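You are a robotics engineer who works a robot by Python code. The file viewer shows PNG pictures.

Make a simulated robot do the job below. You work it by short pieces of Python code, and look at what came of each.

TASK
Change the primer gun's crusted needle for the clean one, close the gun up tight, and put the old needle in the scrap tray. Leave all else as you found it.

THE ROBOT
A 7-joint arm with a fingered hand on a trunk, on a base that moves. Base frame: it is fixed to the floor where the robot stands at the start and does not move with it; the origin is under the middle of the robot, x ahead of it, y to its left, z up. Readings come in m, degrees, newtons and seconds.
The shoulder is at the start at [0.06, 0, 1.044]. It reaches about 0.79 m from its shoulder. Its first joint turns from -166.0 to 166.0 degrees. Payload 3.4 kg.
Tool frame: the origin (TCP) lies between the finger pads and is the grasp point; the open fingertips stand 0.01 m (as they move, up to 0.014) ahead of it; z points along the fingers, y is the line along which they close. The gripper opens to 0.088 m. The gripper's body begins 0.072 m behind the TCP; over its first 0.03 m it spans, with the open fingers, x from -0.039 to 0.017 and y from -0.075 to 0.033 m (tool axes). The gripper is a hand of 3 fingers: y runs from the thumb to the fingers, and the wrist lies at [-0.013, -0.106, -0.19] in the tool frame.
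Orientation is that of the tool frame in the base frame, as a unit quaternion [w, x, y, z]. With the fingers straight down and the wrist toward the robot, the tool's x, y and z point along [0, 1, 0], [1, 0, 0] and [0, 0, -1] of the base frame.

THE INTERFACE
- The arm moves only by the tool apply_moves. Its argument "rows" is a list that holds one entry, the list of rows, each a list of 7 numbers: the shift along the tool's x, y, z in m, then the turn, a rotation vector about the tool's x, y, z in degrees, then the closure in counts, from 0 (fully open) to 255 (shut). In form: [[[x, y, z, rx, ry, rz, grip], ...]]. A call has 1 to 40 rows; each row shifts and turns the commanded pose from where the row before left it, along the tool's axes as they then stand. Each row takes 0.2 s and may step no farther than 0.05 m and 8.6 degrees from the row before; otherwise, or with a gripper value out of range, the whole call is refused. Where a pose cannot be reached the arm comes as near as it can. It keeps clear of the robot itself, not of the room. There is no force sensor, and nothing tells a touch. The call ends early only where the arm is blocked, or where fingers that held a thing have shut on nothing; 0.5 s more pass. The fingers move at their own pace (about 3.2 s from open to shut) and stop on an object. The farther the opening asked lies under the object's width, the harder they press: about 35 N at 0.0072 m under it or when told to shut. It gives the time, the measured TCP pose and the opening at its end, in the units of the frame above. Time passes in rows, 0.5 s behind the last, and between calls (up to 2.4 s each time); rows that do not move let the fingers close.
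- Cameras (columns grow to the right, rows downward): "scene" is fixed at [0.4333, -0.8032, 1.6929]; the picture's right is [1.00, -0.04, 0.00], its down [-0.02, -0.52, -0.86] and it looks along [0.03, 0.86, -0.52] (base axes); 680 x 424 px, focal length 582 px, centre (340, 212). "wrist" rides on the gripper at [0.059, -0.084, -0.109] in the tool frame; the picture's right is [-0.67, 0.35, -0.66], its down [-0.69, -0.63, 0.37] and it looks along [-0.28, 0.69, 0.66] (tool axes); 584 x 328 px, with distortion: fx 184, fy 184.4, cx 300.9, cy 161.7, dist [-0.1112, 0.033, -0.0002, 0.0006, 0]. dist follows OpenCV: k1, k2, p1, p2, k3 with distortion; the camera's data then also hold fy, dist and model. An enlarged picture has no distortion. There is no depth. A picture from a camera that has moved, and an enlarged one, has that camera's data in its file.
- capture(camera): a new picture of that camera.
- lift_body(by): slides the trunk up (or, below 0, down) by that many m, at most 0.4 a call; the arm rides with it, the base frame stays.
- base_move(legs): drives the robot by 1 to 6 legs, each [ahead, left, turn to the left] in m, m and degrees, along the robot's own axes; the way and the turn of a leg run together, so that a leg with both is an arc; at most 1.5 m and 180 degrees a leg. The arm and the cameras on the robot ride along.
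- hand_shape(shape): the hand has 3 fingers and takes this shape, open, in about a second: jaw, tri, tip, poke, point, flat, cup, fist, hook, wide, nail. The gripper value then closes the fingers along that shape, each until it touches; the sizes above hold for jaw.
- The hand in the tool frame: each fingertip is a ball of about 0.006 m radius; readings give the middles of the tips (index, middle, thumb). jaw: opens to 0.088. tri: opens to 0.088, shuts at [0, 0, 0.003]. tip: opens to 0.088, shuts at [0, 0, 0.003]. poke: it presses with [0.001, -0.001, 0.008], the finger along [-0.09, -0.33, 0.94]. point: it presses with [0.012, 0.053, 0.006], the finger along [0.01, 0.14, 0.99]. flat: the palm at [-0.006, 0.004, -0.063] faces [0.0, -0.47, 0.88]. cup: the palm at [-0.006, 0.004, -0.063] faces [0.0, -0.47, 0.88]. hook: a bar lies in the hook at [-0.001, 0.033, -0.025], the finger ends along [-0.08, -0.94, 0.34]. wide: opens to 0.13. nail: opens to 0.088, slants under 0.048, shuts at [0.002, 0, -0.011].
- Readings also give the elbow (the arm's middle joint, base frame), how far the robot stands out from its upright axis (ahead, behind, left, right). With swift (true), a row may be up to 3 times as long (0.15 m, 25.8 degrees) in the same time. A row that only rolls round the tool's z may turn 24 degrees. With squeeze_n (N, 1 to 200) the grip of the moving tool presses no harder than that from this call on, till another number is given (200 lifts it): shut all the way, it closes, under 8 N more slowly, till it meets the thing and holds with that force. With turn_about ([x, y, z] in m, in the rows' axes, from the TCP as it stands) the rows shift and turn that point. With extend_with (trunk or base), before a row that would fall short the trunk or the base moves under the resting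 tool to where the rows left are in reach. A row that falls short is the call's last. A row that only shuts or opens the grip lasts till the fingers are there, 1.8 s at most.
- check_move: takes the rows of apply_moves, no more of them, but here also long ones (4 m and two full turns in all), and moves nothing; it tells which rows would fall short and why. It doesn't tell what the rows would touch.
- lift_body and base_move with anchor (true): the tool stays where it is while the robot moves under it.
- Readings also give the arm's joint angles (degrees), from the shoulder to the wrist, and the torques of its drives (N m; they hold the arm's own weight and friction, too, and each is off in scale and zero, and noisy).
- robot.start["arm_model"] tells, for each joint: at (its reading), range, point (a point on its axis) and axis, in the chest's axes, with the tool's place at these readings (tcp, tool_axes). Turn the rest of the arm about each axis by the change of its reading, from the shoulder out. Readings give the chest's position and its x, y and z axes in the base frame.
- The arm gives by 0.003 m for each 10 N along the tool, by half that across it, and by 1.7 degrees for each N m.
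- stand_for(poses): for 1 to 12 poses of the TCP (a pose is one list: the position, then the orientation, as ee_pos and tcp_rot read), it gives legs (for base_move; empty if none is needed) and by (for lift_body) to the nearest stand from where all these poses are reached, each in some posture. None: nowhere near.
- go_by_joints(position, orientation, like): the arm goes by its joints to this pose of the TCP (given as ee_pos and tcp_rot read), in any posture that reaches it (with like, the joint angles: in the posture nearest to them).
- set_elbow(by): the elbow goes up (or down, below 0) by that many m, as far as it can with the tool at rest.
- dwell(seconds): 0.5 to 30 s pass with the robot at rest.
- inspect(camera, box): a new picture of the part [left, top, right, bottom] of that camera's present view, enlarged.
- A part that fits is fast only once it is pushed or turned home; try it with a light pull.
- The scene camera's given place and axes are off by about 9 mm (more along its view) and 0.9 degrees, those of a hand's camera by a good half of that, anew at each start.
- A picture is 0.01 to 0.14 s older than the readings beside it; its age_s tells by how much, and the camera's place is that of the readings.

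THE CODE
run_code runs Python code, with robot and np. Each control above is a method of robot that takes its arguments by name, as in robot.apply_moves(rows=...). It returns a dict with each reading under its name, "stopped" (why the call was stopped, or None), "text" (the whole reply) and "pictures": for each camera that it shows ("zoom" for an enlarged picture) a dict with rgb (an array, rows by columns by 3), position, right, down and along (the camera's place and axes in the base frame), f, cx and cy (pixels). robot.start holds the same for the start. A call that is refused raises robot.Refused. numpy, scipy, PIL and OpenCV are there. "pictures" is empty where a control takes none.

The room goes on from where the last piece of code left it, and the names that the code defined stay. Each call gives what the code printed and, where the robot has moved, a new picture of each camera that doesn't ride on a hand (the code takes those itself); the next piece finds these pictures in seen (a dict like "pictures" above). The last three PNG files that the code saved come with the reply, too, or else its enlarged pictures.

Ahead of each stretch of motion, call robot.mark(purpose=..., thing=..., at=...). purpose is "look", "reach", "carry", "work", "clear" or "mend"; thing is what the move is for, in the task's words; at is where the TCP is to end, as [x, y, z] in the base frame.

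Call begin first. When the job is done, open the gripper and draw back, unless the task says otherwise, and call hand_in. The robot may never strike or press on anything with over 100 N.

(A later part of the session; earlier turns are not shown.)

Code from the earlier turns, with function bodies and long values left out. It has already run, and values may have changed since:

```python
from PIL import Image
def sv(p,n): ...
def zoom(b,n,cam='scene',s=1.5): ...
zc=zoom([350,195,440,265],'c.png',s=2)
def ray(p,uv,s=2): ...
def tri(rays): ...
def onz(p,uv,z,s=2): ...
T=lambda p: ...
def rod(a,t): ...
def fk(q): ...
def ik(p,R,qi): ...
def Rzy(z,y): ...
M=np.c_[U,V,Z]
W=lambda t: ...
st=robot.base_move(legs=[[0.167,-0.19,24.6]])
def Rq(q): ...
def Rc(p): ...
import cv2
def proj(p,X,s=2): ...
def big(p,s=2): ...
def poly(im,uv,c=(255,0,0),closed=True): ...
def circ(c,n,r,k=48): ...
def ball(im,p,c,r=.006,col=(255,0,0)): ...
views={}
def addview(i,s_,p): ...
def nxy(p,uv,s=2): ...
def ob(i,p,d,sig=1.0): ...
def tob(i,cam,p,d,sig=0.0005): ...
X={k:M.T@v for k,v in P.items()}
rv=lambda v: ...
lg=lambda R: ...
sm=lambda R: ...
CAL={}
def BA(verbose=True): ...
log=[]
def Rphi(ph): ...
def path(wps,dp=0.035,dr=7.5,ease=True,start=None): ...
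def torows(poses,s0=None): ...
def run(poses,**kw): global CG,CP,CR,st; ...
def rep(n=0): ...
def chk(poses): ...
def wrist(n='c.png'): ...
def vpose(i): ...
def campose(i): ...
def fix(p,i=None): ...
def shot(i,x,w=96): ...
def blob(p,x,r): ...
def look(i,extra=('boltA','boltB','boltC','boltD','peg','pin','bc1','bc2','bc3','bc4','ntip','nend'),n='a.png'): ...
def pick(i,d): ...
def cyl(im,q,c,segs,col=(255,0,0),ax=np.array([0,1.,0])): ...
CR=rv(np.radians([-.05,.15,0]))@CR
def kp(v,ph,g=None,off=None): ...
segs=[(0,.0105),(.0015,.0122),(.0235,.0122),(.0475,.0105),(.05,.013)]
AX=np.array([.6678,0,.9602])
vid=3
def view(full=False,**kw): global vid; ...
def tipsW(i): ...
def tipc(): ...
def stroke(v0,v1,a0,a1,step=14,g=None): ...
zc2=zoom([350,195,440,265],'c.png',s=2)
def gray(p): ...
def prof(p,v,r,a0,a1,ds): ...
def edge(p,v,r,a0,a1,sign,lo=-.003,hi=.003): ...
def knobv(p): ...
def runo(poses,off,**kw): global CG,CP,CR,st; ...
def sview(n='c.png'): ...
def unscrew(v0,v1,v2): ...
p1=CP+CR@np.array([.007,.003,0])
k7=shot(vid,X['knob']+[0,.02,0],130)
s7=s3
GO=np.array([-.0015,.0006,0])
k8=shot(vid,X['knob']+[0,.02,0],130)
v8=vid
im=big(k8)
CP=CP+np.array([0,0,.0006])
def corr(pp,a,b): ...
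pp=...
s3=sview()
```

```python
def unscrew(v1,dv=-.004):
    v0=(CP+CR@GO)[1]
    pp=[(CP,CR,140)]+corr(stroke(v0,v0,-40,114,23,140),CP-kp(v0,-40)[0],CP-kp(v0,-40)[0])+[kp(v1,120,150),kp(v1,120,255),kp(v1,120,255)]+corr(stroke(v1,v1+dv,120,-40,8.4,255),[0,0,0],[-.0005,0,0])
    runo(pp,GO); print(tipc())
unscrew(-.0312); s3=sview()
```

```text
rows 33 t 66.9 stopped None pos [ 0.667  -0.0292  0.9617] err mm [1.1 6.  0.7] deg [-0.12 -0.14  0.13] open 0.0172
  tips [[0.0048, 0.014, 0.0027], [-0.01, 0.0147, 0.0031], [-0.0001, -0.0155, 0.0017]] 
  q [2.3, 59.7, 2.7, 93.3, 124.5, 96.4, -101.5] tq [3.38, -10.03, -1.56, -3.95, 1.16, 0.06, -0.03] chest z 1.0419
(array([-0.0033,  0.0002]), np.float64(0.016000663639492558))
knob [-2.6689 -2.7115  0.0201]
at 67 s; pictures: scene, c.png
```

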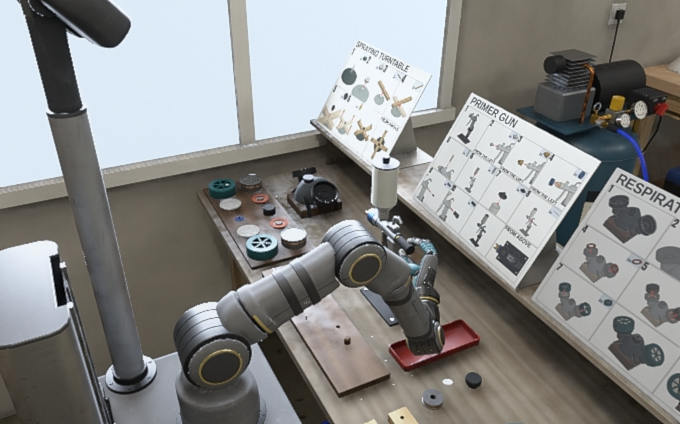

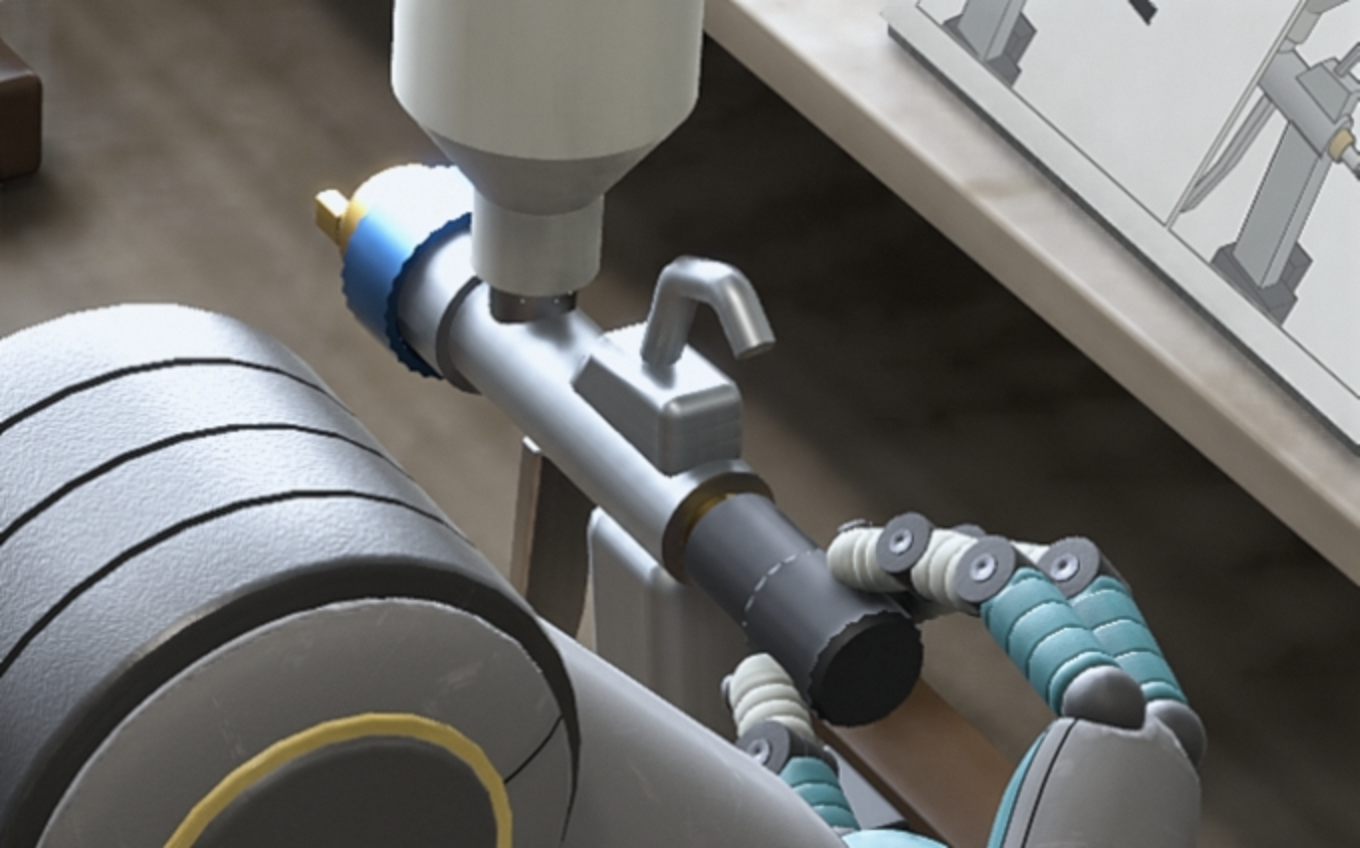

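```python
def knobd(p,d): return np.array([edge(p,.0093+d,.0105,60,100,-1,-.002,.002)-edge(zc,.0093,.0105,60,100,-1,-.002,.002),edge(p,-.0367+d,.012,85,145,1,-.002,.002)-edge(zc,-.0367,.012,85,145,1,-.002,.002)])*1000
print(knobd(zc2,-.0004),knobd(s7,-.002),knobd(s3,-.003))
def sview(d,n='c.png'):
    p=zoom([350,195,440,265],n,s=2); print('knob',knobd(p,d)); return p
for l in log: print(((l[2]-l[0])*1000).round(1),l[4]['joint torques'])
print(st['text'])
```

```text
[-0.3115 -0.3659] [-2.041  -2.1583] [-2.8408 -3.0777]
[ 1.  -0.8  1.4] [0.17, -9.86, -1.09, -5.24, 0.48, 0.13, 0.01]
[ 0.  -0.  -2.2] [-0.47, -11.96, -0.78, -5.32, 0.6, 0.25, 0.06]
[ 2.   0.4 -0.9] [-0.43, -12.61, -0.74, -4.41, 0.22, 1.5, -0.08]
[1.7 1.4 0.9] [-0.45, -10.26, -0.23, -3.14, -0.21, 0.96, 0.0]
[ 1.7  1.8 -0.5] [1.38, -11.76, -0.59, -5.0, 0.94, 0.7, -0.03]
[0.1 1.7 1.4] [1.86, -9.85, -1.04, -3.98, 1.06, -0.48, -0.17]
[0.1 2.7 1. ] [1.93, -11.71, -1.37, -4.58, 1.35, 0.76, 0.03]
[2.8 1.3 5. ] [-1.4, -3.96, -1.18, 1.67, -2.63, -0.63, -0.23]
[1.5 1.6 0.4] [0.01, -11.21, 0.2, -3.78, 0.31, 0.6, 0.03]
[-0.4 -0.9  0.8] [0.23, -11.69, -0.13, -5.37, 0.68, 0.41, 0.04]
[ 2.6  2.7 -1.1] [2.45, -12.27, -1.0, -4.94, 1.16, 1.15, 0.16]
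[1.1 6.  0.7] [3.38, -10.03, -1.56, -3.95, 1.16, 0.06, -0.03]
t: 66.9
ee_pos: [0.6186, 0.2511, 0.9617]
tcp_rot: [-0.428, 0.154, 0.691, 0.562]
opening: 0.0172
shape: jaw
fingertips: [[0.0048, 0.014, 0.0027], [-0.01, 0.0147, 0.0031], [-0.0001, -0.0155, 0.0017]]
joint angles: [2.3, 59.7, 2.7, 93.3, 124.5, 96.4, -101.5]
joint torques: [3.38, -10.03, -1.56, -3.95, 1.16, 0.06, -0.03]
elbow: [0.4794, -0.0323, 1.1472]
joints allow a turn about the tool's z of: [190.0, -70.0]
trunk travel left (down, up): [-0.517, 0.073]
robot x, y, heading: [0.2066, -0.1545, 25.1]
stands out: [0.595, 0.266, 0.271, 0.276]
chest position: [0.2022, -0.1527, 1.0419]
chest axes: [[0.9057, 0.424, 0.0005], [-0.424, 0.9057, -0.0013], [-0.001, 0.0009, 1.0]]
at 67 s; pictures: none, as the robot has not moved
```

```python
for l in log: print(M.T@np.array(l[4]['chest position']),l[4]['robot x, y, heading'])
unscrew(-.0325,-.0035); s3=sview(-.0035)
```

```text
[ 0.1197 -0.225   1.0421] [0.2066, -0.1545, 25.1]
[ 0.1213 -0.2249  1.0437] [0.2066, -0.1545, 25.1]
[ 0.1221 -0.2236  1.0447] [0.2067, -0.1545, 25.1]
[ 0.1214 -0.2239  1.0442] [0.2066, -0.1545, 25.1]
[ 0.1205 -0.2235  1.0441] [0.2066, -0.1545, 25.1]
[ 0.1202 -0.223   1.0433] [0.2066, -0.1546, 25.1]
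[ 0.1207 -0.2234  1.0443] [0.2066, -0.1545, 25.1]
[ 0.1208 -0.2238  1.0441] [0.2066, -0.1546, 25.1]
[ 0.1206 -0.2237  1.044 ] [0.2066, -0.1546, 25.1]
[ 0.1207 -0.2236  1.044 ] [0.2066, -0.1546, 25.1]
[ 0.1211 -0.2243  1.0429] [0.2066, -0.1545, 25.1]
[ 0.1203 -0.223   1.0419] [0.2066, -0.1545, 25.1]
rows 33 t 76.5 stopped None pos [ 0.667  -0.0309  0.9606] err mm [ 1.1  5.1 -0.4] deg [ 0.05  0.11 -0.  ] open 0.0178
  tips [[0.0051, 0.0132, 0.0024], [-0.0098, 0.0146, 0.0029], [0.0007, -0.0159, 0.0021]] 
  q [3.0, 60.1, 3.3, 93.0, 124.2, 96.1, -101.5] tq [3.92, -10.05, -1.7, -4.22, 1.41, -0.38, -0.14] chest z 1.0431
(array([-0.0037, -0.0004]), np.float64(0.016154060027565226))
knob [-3.2393 -3.5318]
at 76 s; pictures: scene, c.png
```

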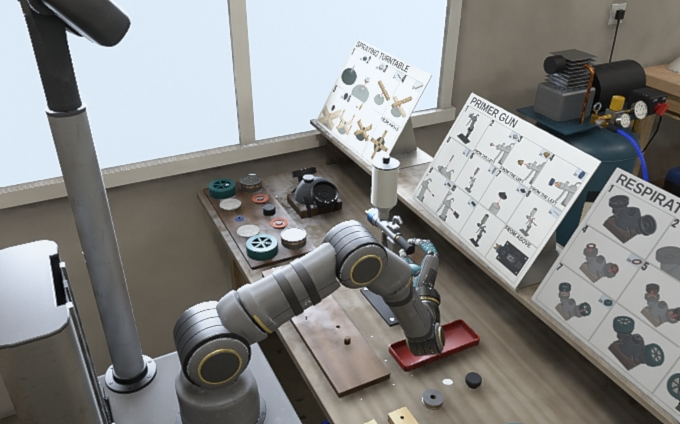

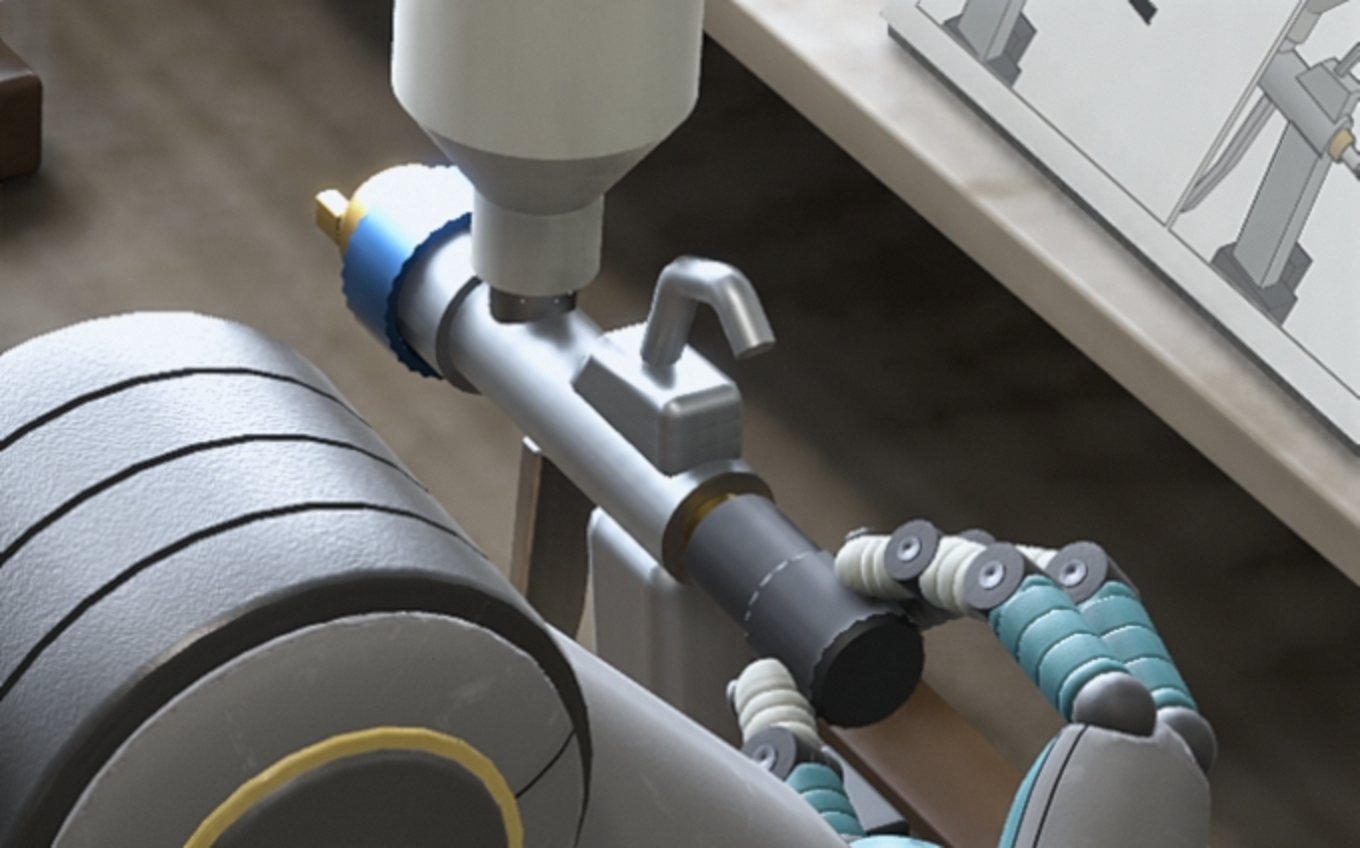

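```python
d=-3.53
for k in range(4):
    unscrew(-.0295+d/1000,-.003); s3=zoom([350,195,440,265],'c.png',s=2); dn=knobd(s3,(d-.5)/1000); print('knob',dn)
    jump=dn[1]-d; d=dn[1]
    if not(-.6<jump<-.3) or st['joint torques'][0]<1.3 or st['opening']<.015: break
```

```text
rows 33 t 86.1 stopped None pos [ 0.6665 -0.0339  0.9626] err mm [0.6 2.1 1.6] deg [ 0.16 -0.21 -0.01] open 0.0171
  tips [[0.0061, 0.0116, 0.0027], [-0.0096, 0.0144, 0.0026], [0.0008, -0.0143, 0.0019]] 
  q [5.0, 60.1, 5.6, 93.1, 122.5, 95.1, -102.5] tq [2.0, -9.12, -1.16, -3.72, 1.01, -0.96, -0.2] chest z 1.0428
(array([-0.004 ,  0.0002]), np.float64(0.0152680178057896))
knob [-3.8241 -3.8901]
rows 33 t 96.0 stopped None pos [ 0.6676 -0.033   0.9614] err mm [1.7 3.4 0.4] deg [ 0.   -0.06  0.17] open 0.0171
  tips [[0.0054, 0.012, 0.0028], [-0.0099, 0.0179, 0.0025], [0.0009, -0.0132, 0.0021]] 
  q [5.8, 60.3, 6.4, 92.7, 121.6, 94.4, -102.7] tq [0.95, -10.2, -0.17, -4.64, 1.04, -0.56, -0.17] chest z 1.0432
(array([-0.0075,  0.0013]), np.float64(0.016766932412501))
knob [-5.4768 -3.7312]
at 96 s; pictures: scene, c.png
```

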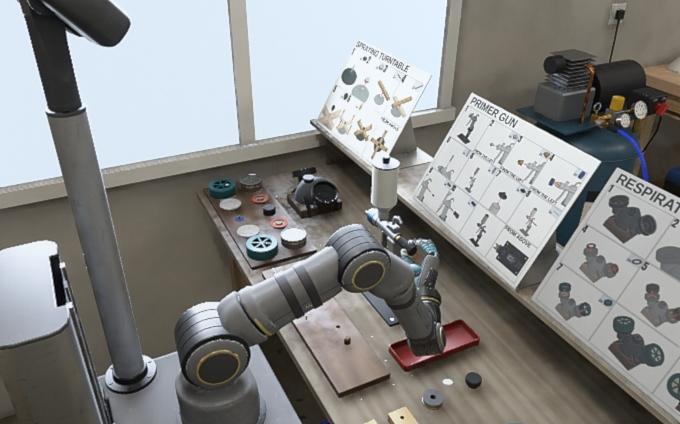

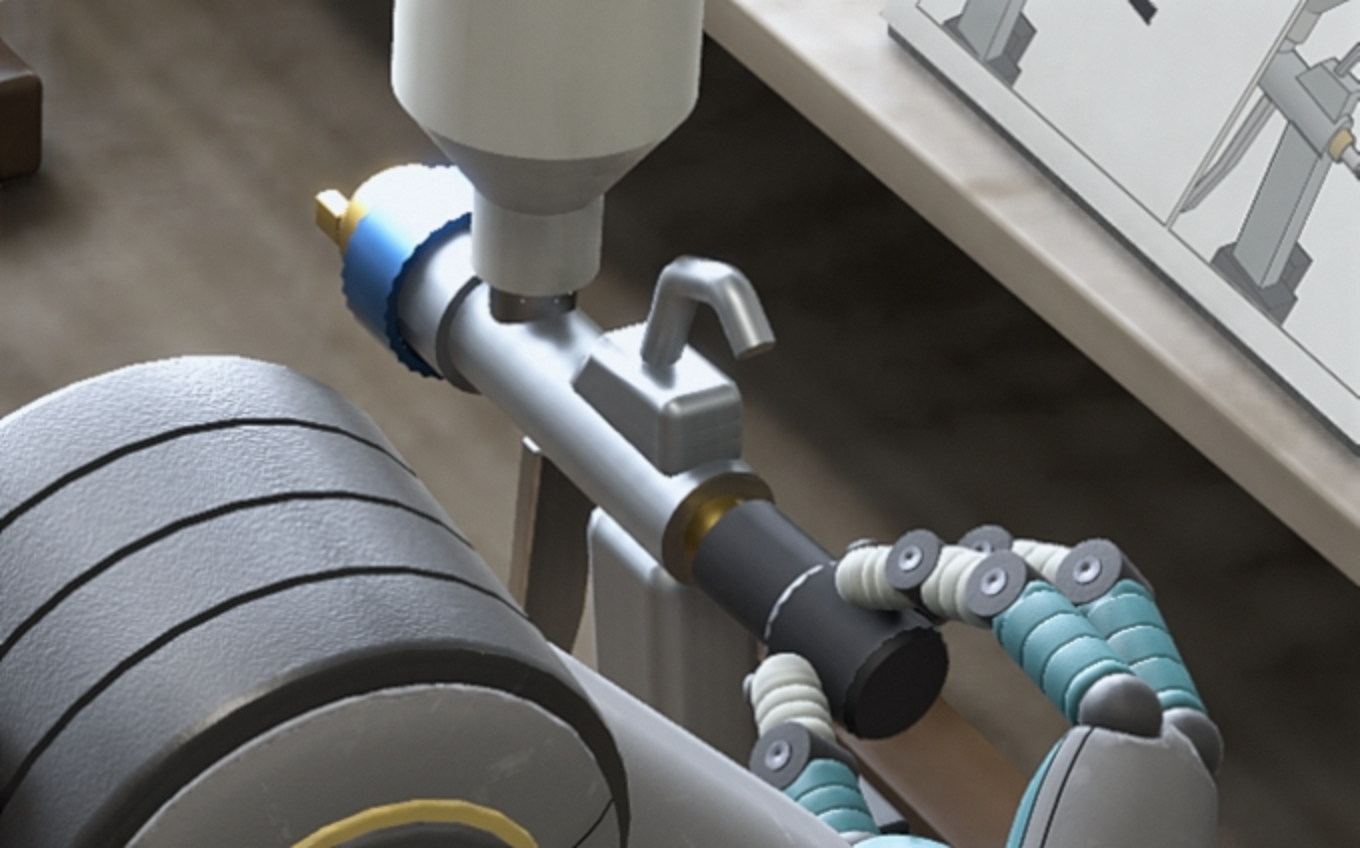

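```python
view(); k9=shot(vid,X['knob']+[0,.015,0],130); v9=vid
im=big(k9); cyl(im,fix(k9),X['knob']+[0,-.007,0],segs[:4]); cyl(im,fix(k9),X['knob'],[(.05,.0127)],(0,255,0)); Image.fromarray(im).save('b.png')
im=big(s3); cyl(im,fix(s3,'S'),X['knob']+[0,-.007,0],segs[:4]);cyl(im,fix(s3,'S'),X['knob'],[(.05,.0127)],(0,255,0)); Image.fromarray(cv2.resize(im[400:800,600:1100],None,fx=2,fy=2,interpolation=cv2.INTER_CUBIC)).save('c.png')
```

```text
at 96 s; pictures: w.png, b.png, c.png
```

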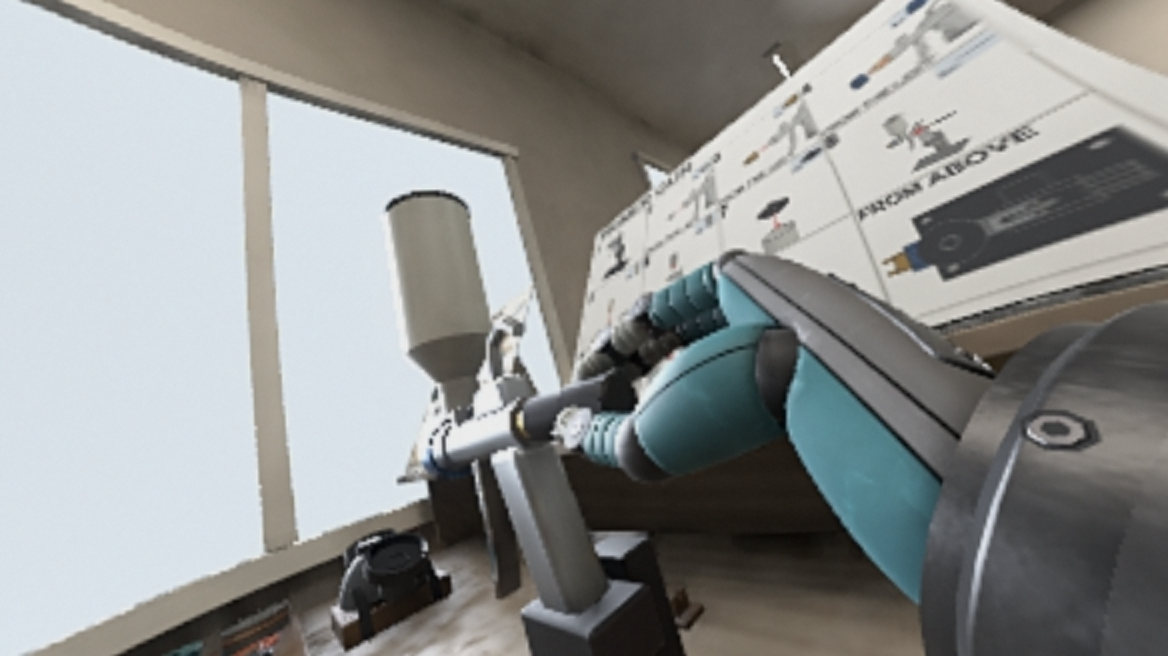

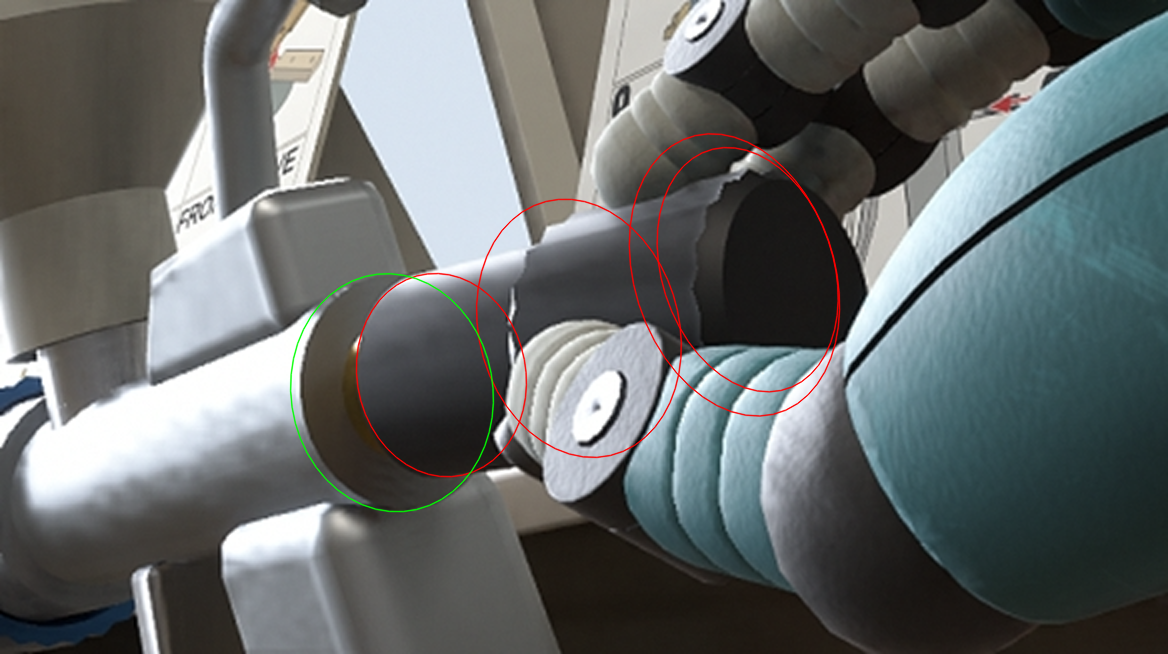

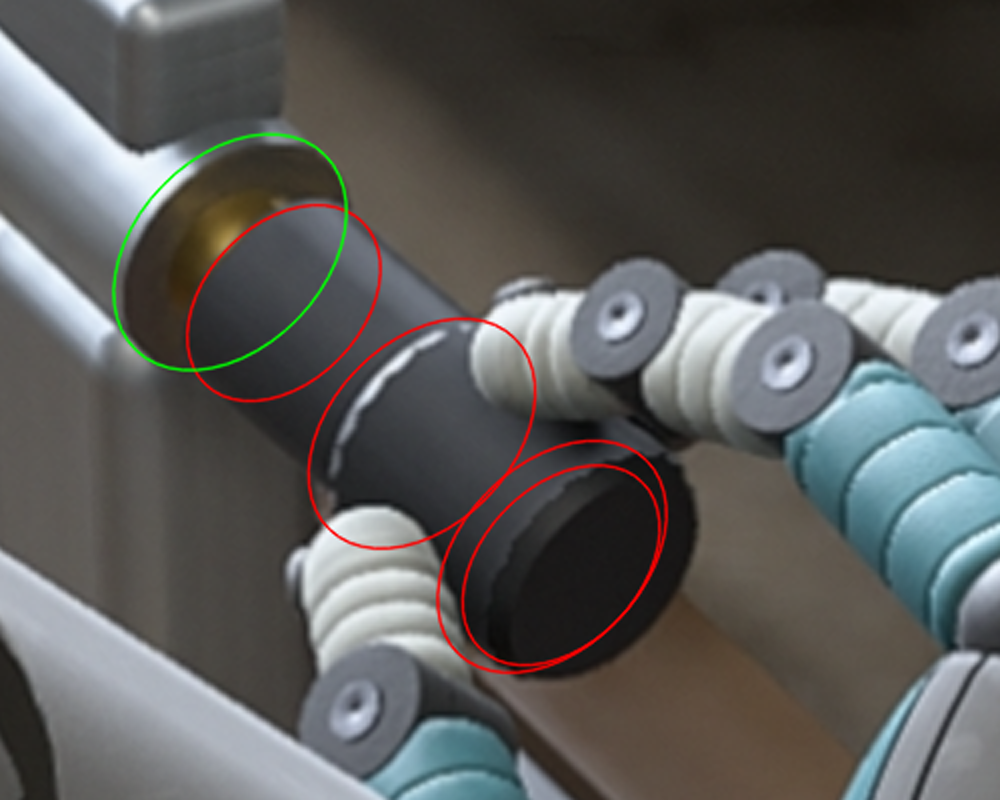

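```python
def rayf(p,uv,i=None): return ray(fix(p,i),uv)
e,res=tri([rayf(s3,(901.5,683.5),'S'),rayf(k9,(803,298))]); print(e,e-AX,res)
p,R=vpose(v9); print('rear in tool',R.T@(e-p),'offset tool',R.T@((e-AX)*[1,0,1]))
```

```text
[ 0.6744 -0.0427  0.9565] [ 0.0066 -0.0427 -0.0037] [np.float64(0.00040857394494745787), np.float64(0.00040857394494727073)]
rear in tool [-0.0081  0.002  -0.0097] offset tool [-0.0071  0.0026 -0.    ]
at 96 s; pictures: none, as the robot has not moved
```

```python
robot.mark(purpose='work',thing="primer gun's rear knob (draw off)",at=W(CP+[-.0049,-.05,.0027]).tolist())
run(path([(CP+[-.0049,.0008,.0027],None,None)],dp=.002)); print(tipc())
def both(d,x=None):
    global kk,ss
    view(); kk=shot(vid,X['knob']+[0,.022+d,0],130); ss=zoom([350,195,440,265],'c.png',s=2); ss=dict(ss); ss['vid']='S'
    im=big(kk); cyl(im,fix(kk),X['knob']+[0,d,0],segs[:4]); cyl(im,fix(kk),X['knob'],[(.0485,.0127)],(0,255,0)); Image.fromarray(im).save('b.png')
    im=big(ss); cyl(im,fix(ss),X['knob']+[0,d,0],segs[:4]);cyl(im,fix(ss),X['knob'],[(.0485,.0127)],(0,255,0)); Image.fromarray(cv2.resize(im[400:848,600:1200],None,fx=2,fy=2,interpolation=cv2.INTER_CUBIC)).save('c.png')
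both(-.0055)
```

```text
rows 3 t 97.1 stopped None pos [ 0.6634 -0.0322  0.962 ] err mm [ 2.4  3.4 -1.7] deg [-0.21 -0.05 -0.09] open 0.0178
  tips [[0.0052, 0.0112, 0.0027], [-0.009, 0.0183, 0.0024], [-0.0014, -0.0117, 0.0019]] 
  q [5.8, 59.5, 6.4, 94.2, 121.7, 94.7, -103.2] tq [-0.06, -11.41, 0.87, -3.85, 0.49, 0.35, 0.03] chest z 1.0429
(array([-0.008 ,  0.0026]), np.float64(0.015736739857831673))
at 97 s; pictures: scene, w.png, b.png, c.png
```

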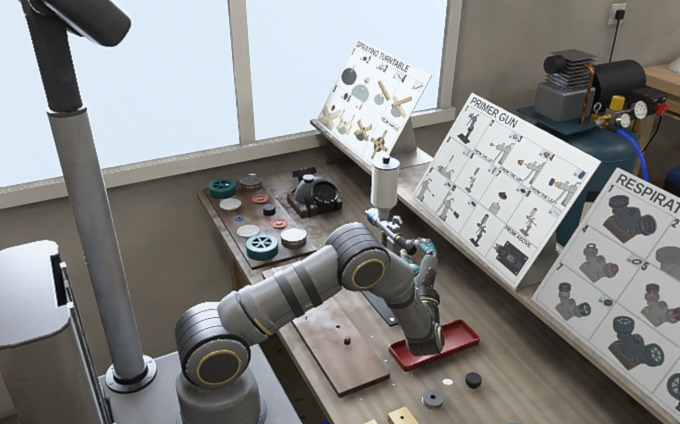

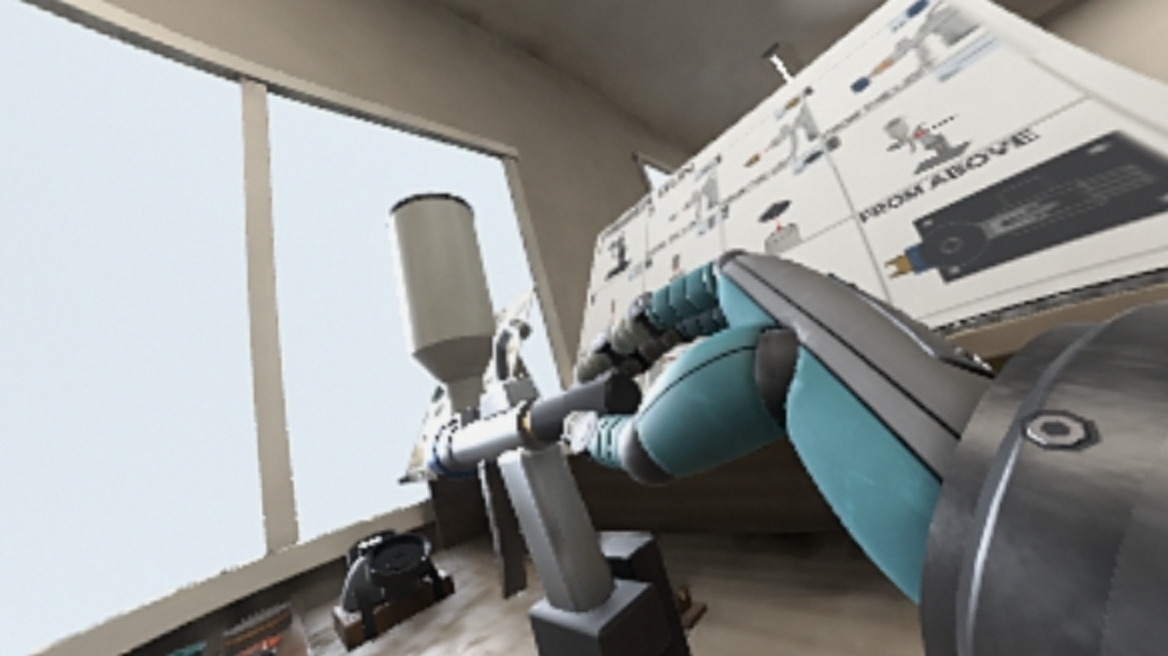

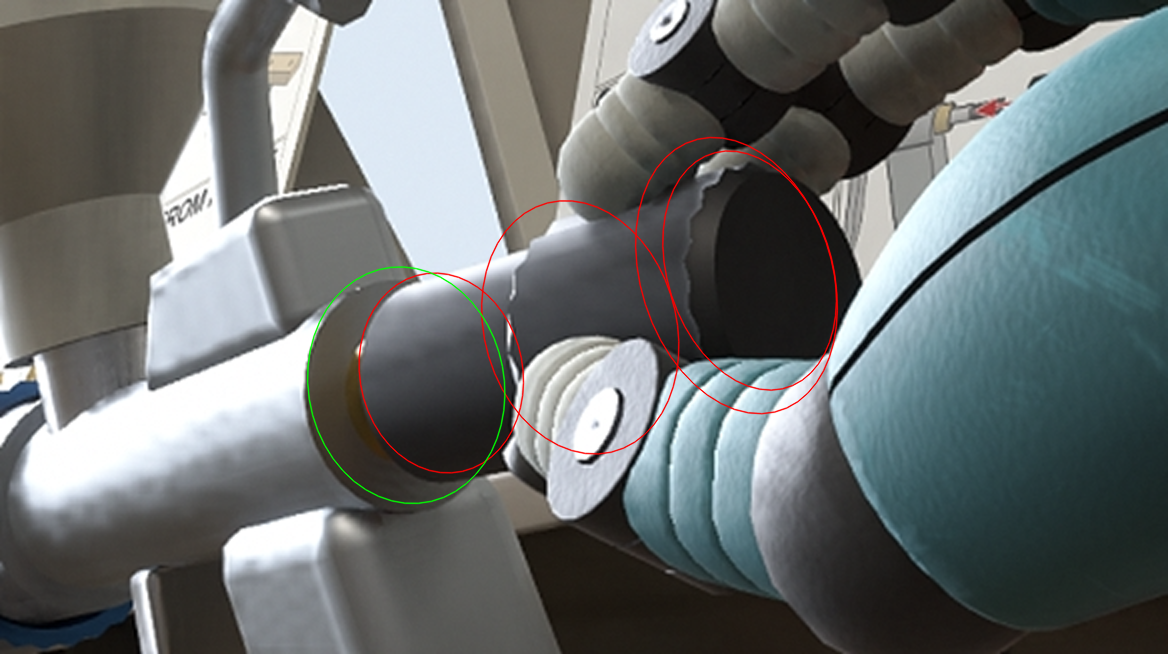

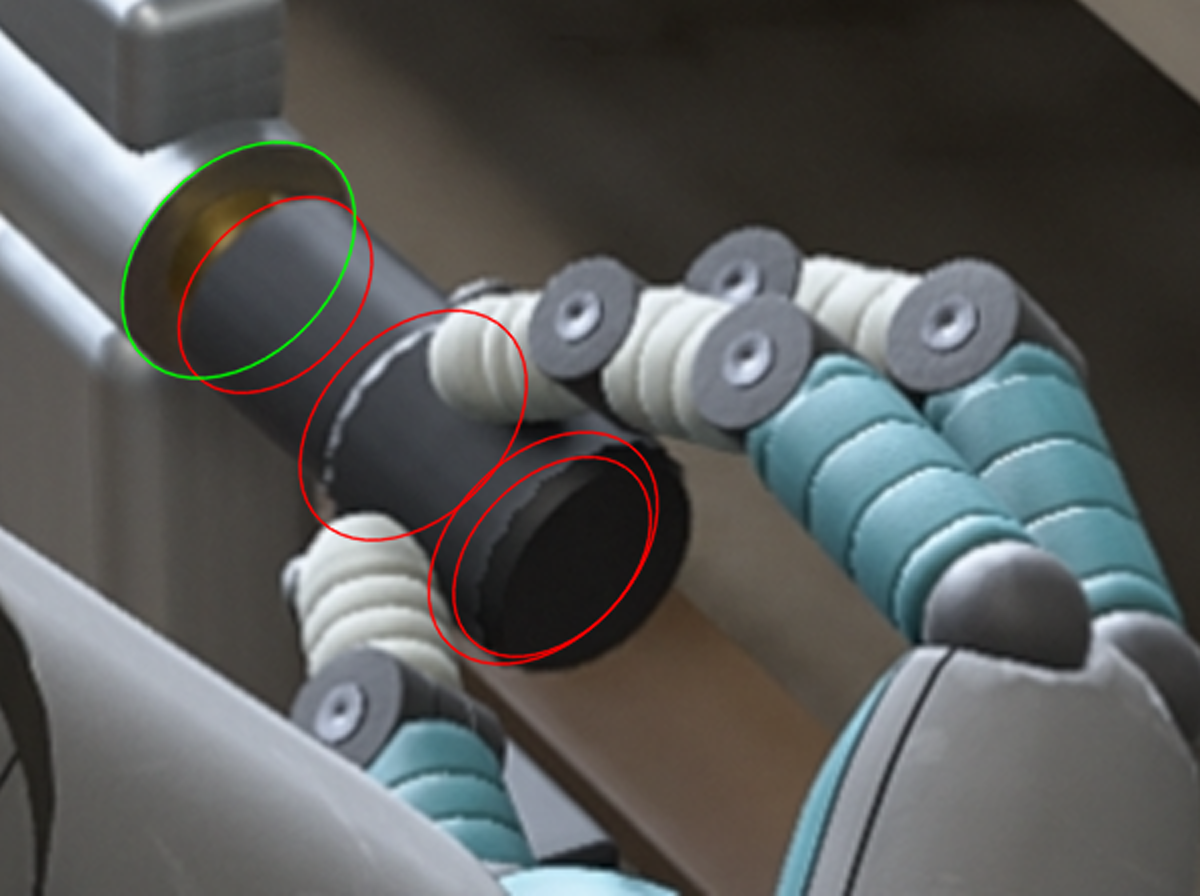

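```python
robot.mark(purpose='mend',thing="primer gun's rear knob (centre the grip)",at=W(CP+CR@np.array([-.009,.002,0])).tolist())
run(path([(CP+CR@np.array([-.0095,.002,0]),None,None)],dp=.002),squeeze_n=3); print(tipc()); both(-.0055)
```

```text
rows 6 t 98.8 stopped None pos [ 0.6698 -0.0325  0.96  ] err mm [1.2 3.1 2.3] deg [ 0.17 -0.17  0.19] open 0.0203
  tips [[0.0061, 0.0142, 0.0028], [-0.009, 0.0183, 0.0024], [0.0013, -0.0155, 0.002]] 
  q [5.7, 61.3, 6.5, 91.4, 121.5, 94.4, -102.3] tq [0.71, -9.33, 0.11, -3.88, 0.92, -1.02, -0.2] chest z 1.0445
(array([-0.0056,  0.0009]), np.float64(0.017764925652476286))
at 99 s; pictures: scene, w.png, b.png, c.png
```

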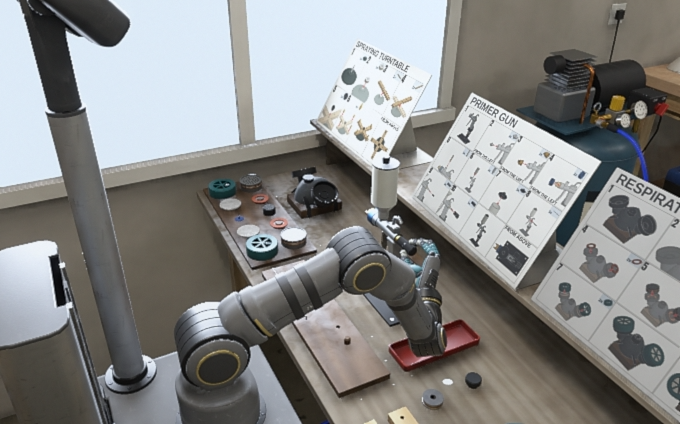

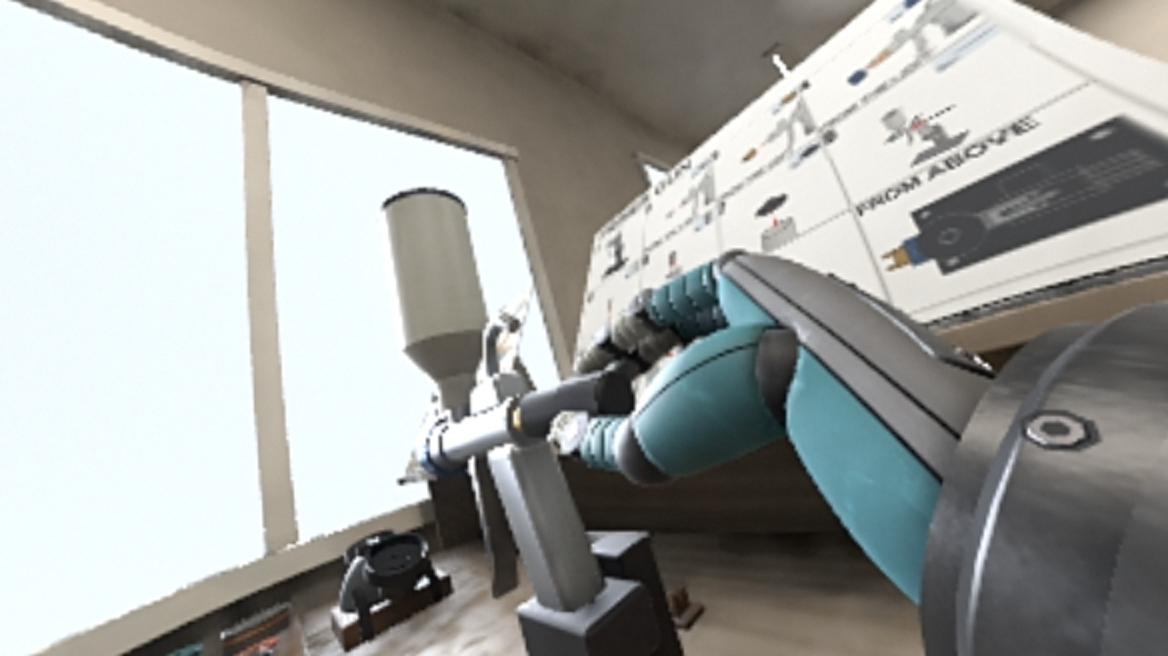

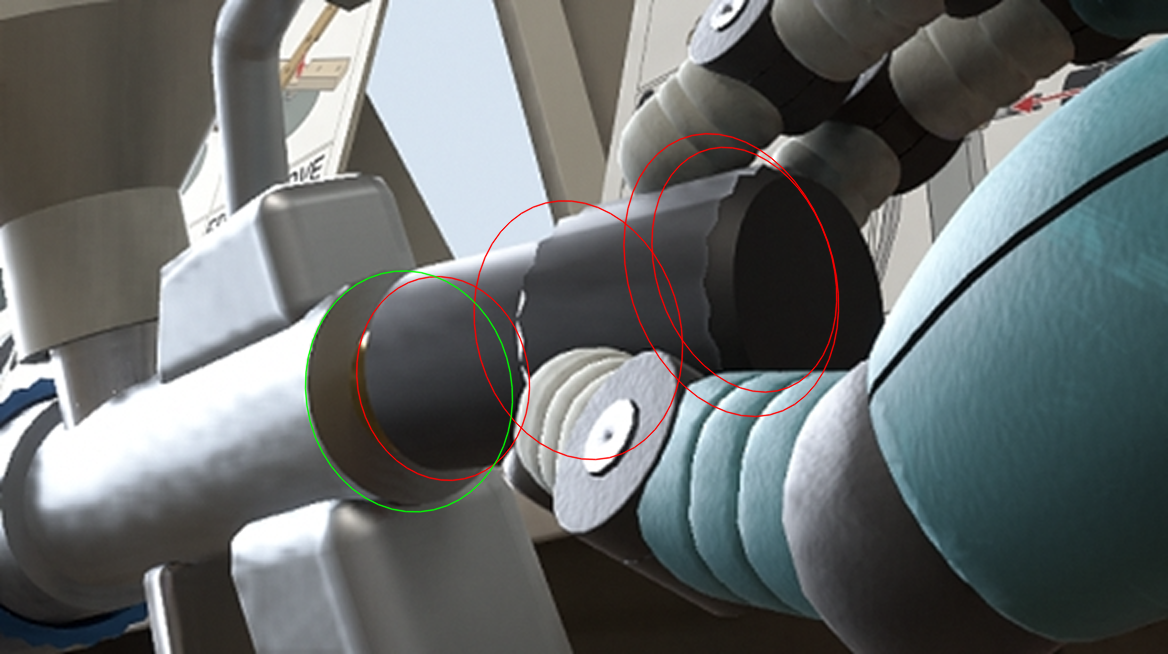

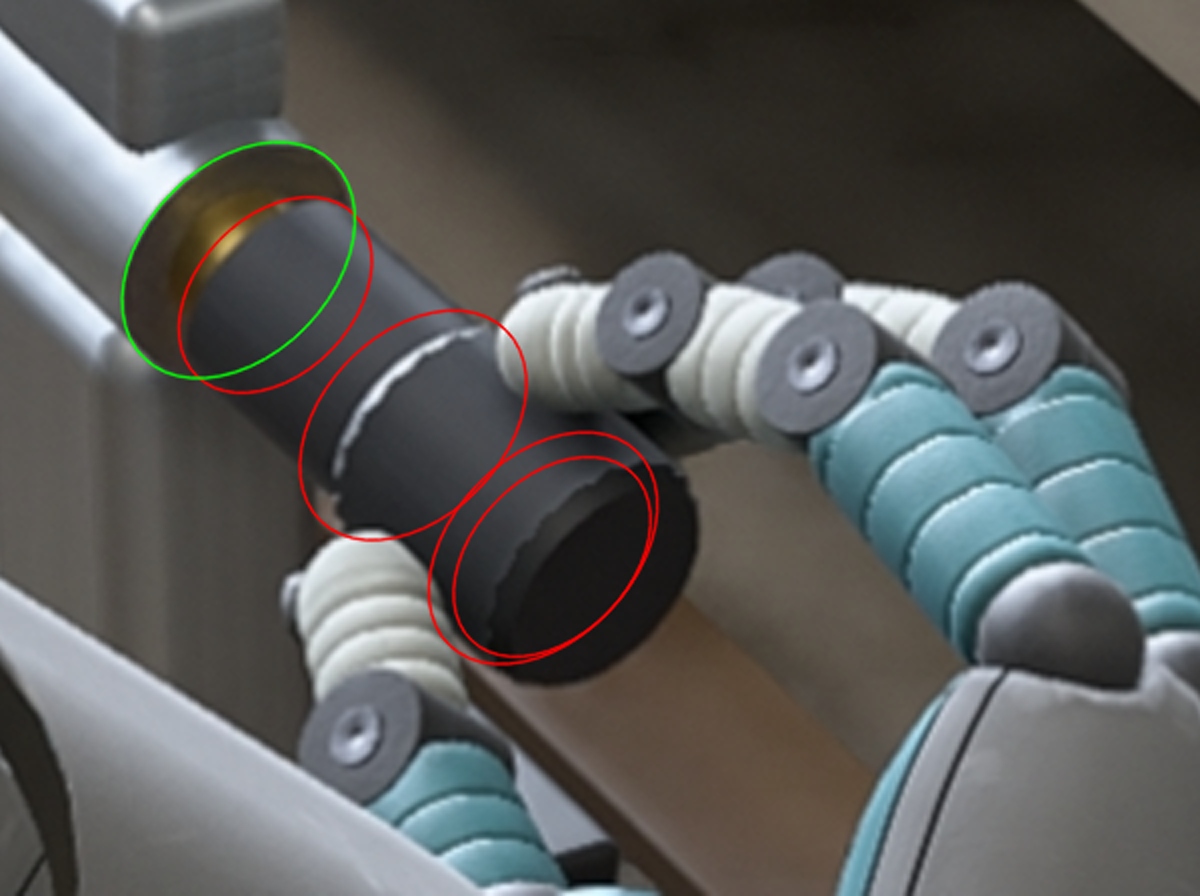

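```python
run(path([(CP+CR@np.array([-.0045,0,0]),None,None)],dp=.002),squeeze_n=1.5); print(tipc()); both(-.0055)
```

```text
rows 3 t 99.9 stopped None pos [ 0.6756 -0.0332  0.9561] err mm [4.1 2.4 1.9] deg [-0.06 -0.05  0.03] open 0.0196
  tips [[0.0053, 0.015, 0.004], [-0.009, 0.0183, 0.0024], [-0.0008, -0.0171, 0.0026]] 
  q [5.6, 62.6, 6.5, 89.7, 121.5, 93.9, -102.0] tq [-0.18, -10.71, 0.65, -4.21, 0.57, -0.09, -0.02] chest z 1.043
(array([-0.0056,  0.0004]), np.float64(0.01818248519857367))
at 100 s; pictures: scene, w.png, b.png, c.png
```

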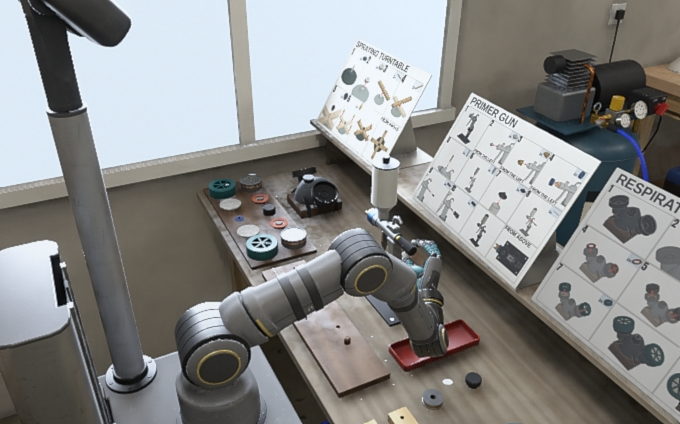

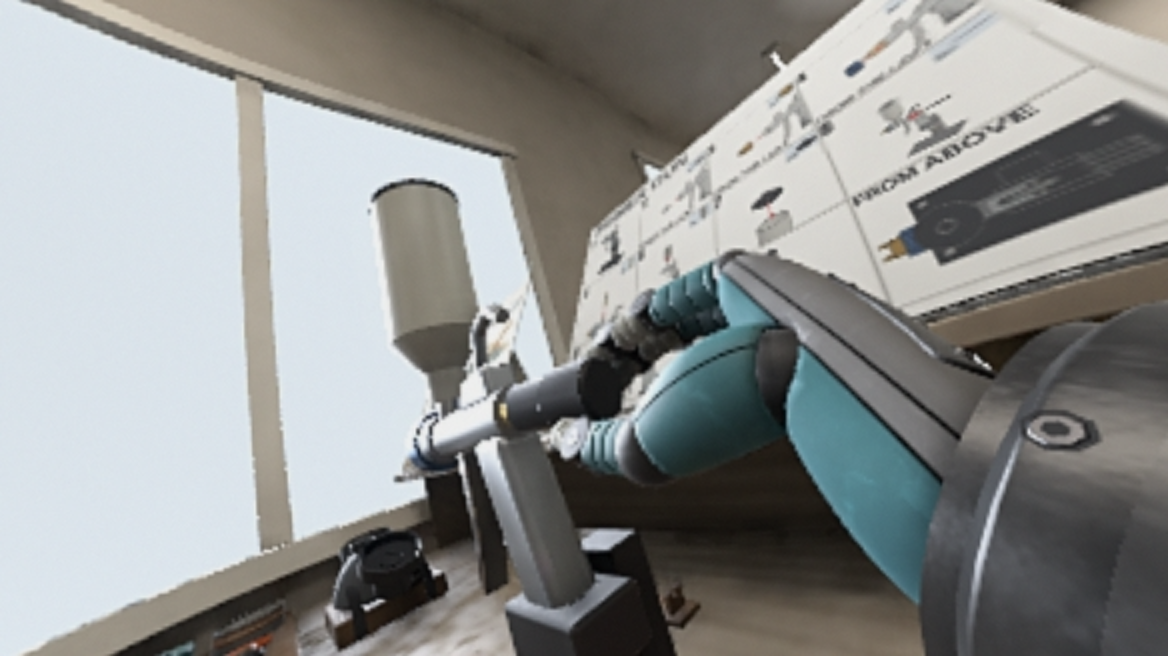

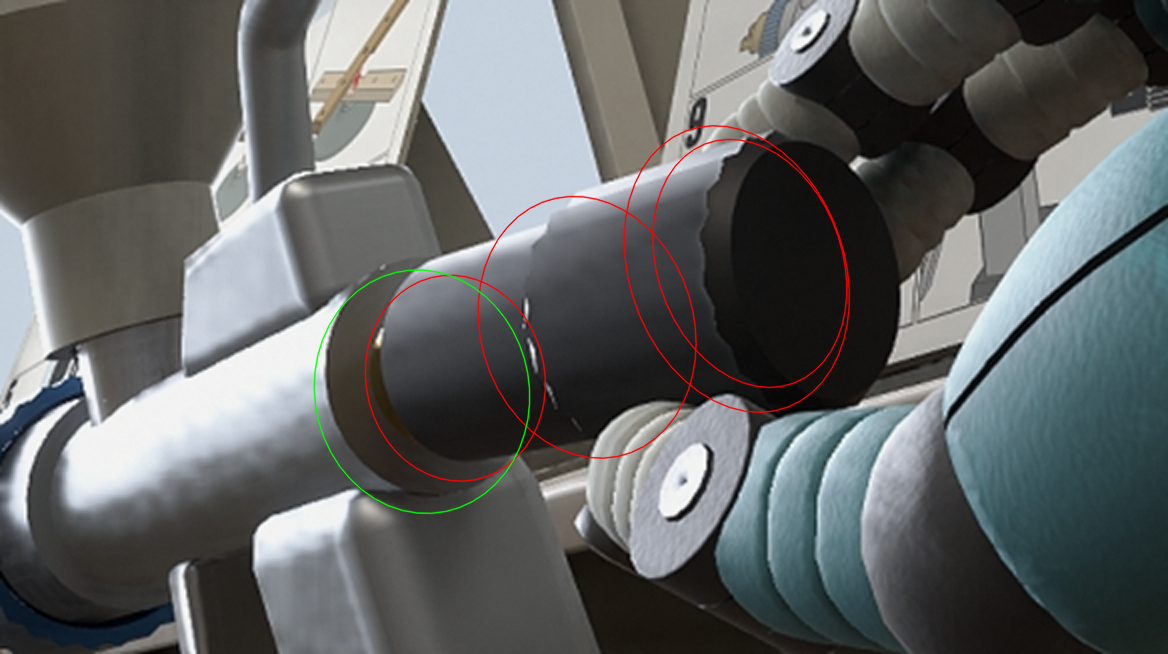

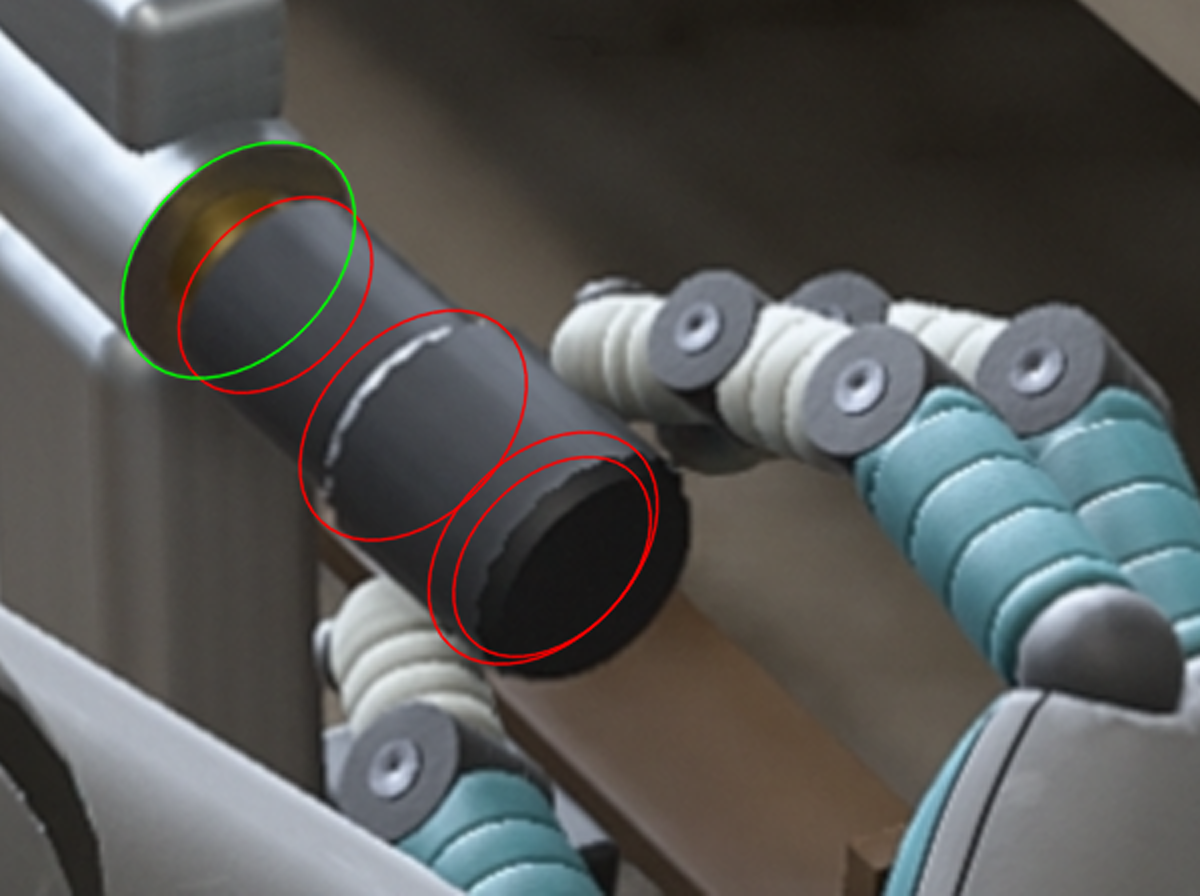

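```python
e,res=tri([rayf(ss,(600+595/2,400+566/2)),rayf(kk,(804,287))]); print(e,e-AX,res)
def toolpt(p,uv,dist):
    d=np.r_[nxy(p,uv),1]; return CAL['hp']+CAL['hR']@d/np.linalg.norm(d)*dist
dist=np.linalg.norm(e-campose(vid)[0]); et=toolpt(kk,(817,273),dist); print('rear in tool',et)
ax=AX+[0,.0035,0]-e; ax/=np.linalg.norm(ax); at=CR.T@ax; print('axis tool',at,'at grip',et+at*(.003-et[2])/at[2]); print('TCP',e-CR@et, e-CR@et-CP)
for i in list(views)[-6:]:
    v=views[i]; print(i,v['p'],v['cp']-v['R']@CAL['np'])
```

```text
[ 0.6732 -0.0424  0.957 ] [ 0.0054 -0.0424 -0.0032] [np.float64(8.889504865362307e-07), np.float64(8.889504864180197e-07)]
rear in tool [ 0.0023 -0.     -0.0103]
axis tool [ 0.1272 -0.0447  0.9909] at grip [ 0.004  -0.0006  0.003 ]
TCP [ 0.6747 -0.0321  0.9553] [0.0031 0.0035 0.0011]
7 [ 0.6645 -0.0324  0.9698] [ 0.6646 -0.0321  0.9705]
8 [ 0.669  -0.0319  0.9608] [ 0.6691 -0.0313  0.9602]
9 [ 0.6676 -0.033   0.9614] [ 0.6675 -0.0328  0.9613]
10 [ 0.6634 -0.0322  0.962 ] [ 0.6638 -0.0326  0.9614]
11 [ 0.6698 -0.0325  0.96  ] [ 0.6697 -0.0333  0.9603]
12 [ 0.6756 -0.0332  0.9561] [ 0.6761 -0.0313  0.9555]
at 100 s; pictures: none, as the robot has not moved
```

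```python
CP=CP+np.array([.003,.0033,.0012])
def align(a,b):
    c=np.cross(a,b); s=np.linalg.norm(c); return rv(c/s*np.arctan2(s,a@b)) if s>1e-9 else np.eye(3)
Rt=align(np.array([0,1.,0]),ax)@Rphi(-40); GO=np.array([-.001,.0006,0]); pt=e+ax*.010-Rt@GO
run([(CP,CR,172)]+path([(pt,Rt,172)],dr=3,start=(CP,CR,172))); both(-.0055)
```

```text
rows 4 t 102.2 stopped None pos [ 0.6729 -0.0341  0.9563] err mm [ 2.  -1.4 -1.8] deg [-0.   -0.08  0.04] open 0.0289
  tips [[0.005, 0.0204, 0.0039], [-0.0088, 0.0203, 0.0026], [-0.0006, -0.0202, 0.002]] 
  q [6.0, 67.0, 7.0, 82.5, 117.5, 97.5, -95.5] tq [0.23, -11.5, 1.23, -4.27, 0.35, 0.62, 0.04] chest z 1.043
at 102 s; pictures: scene, w.png, b.png, c.png
```

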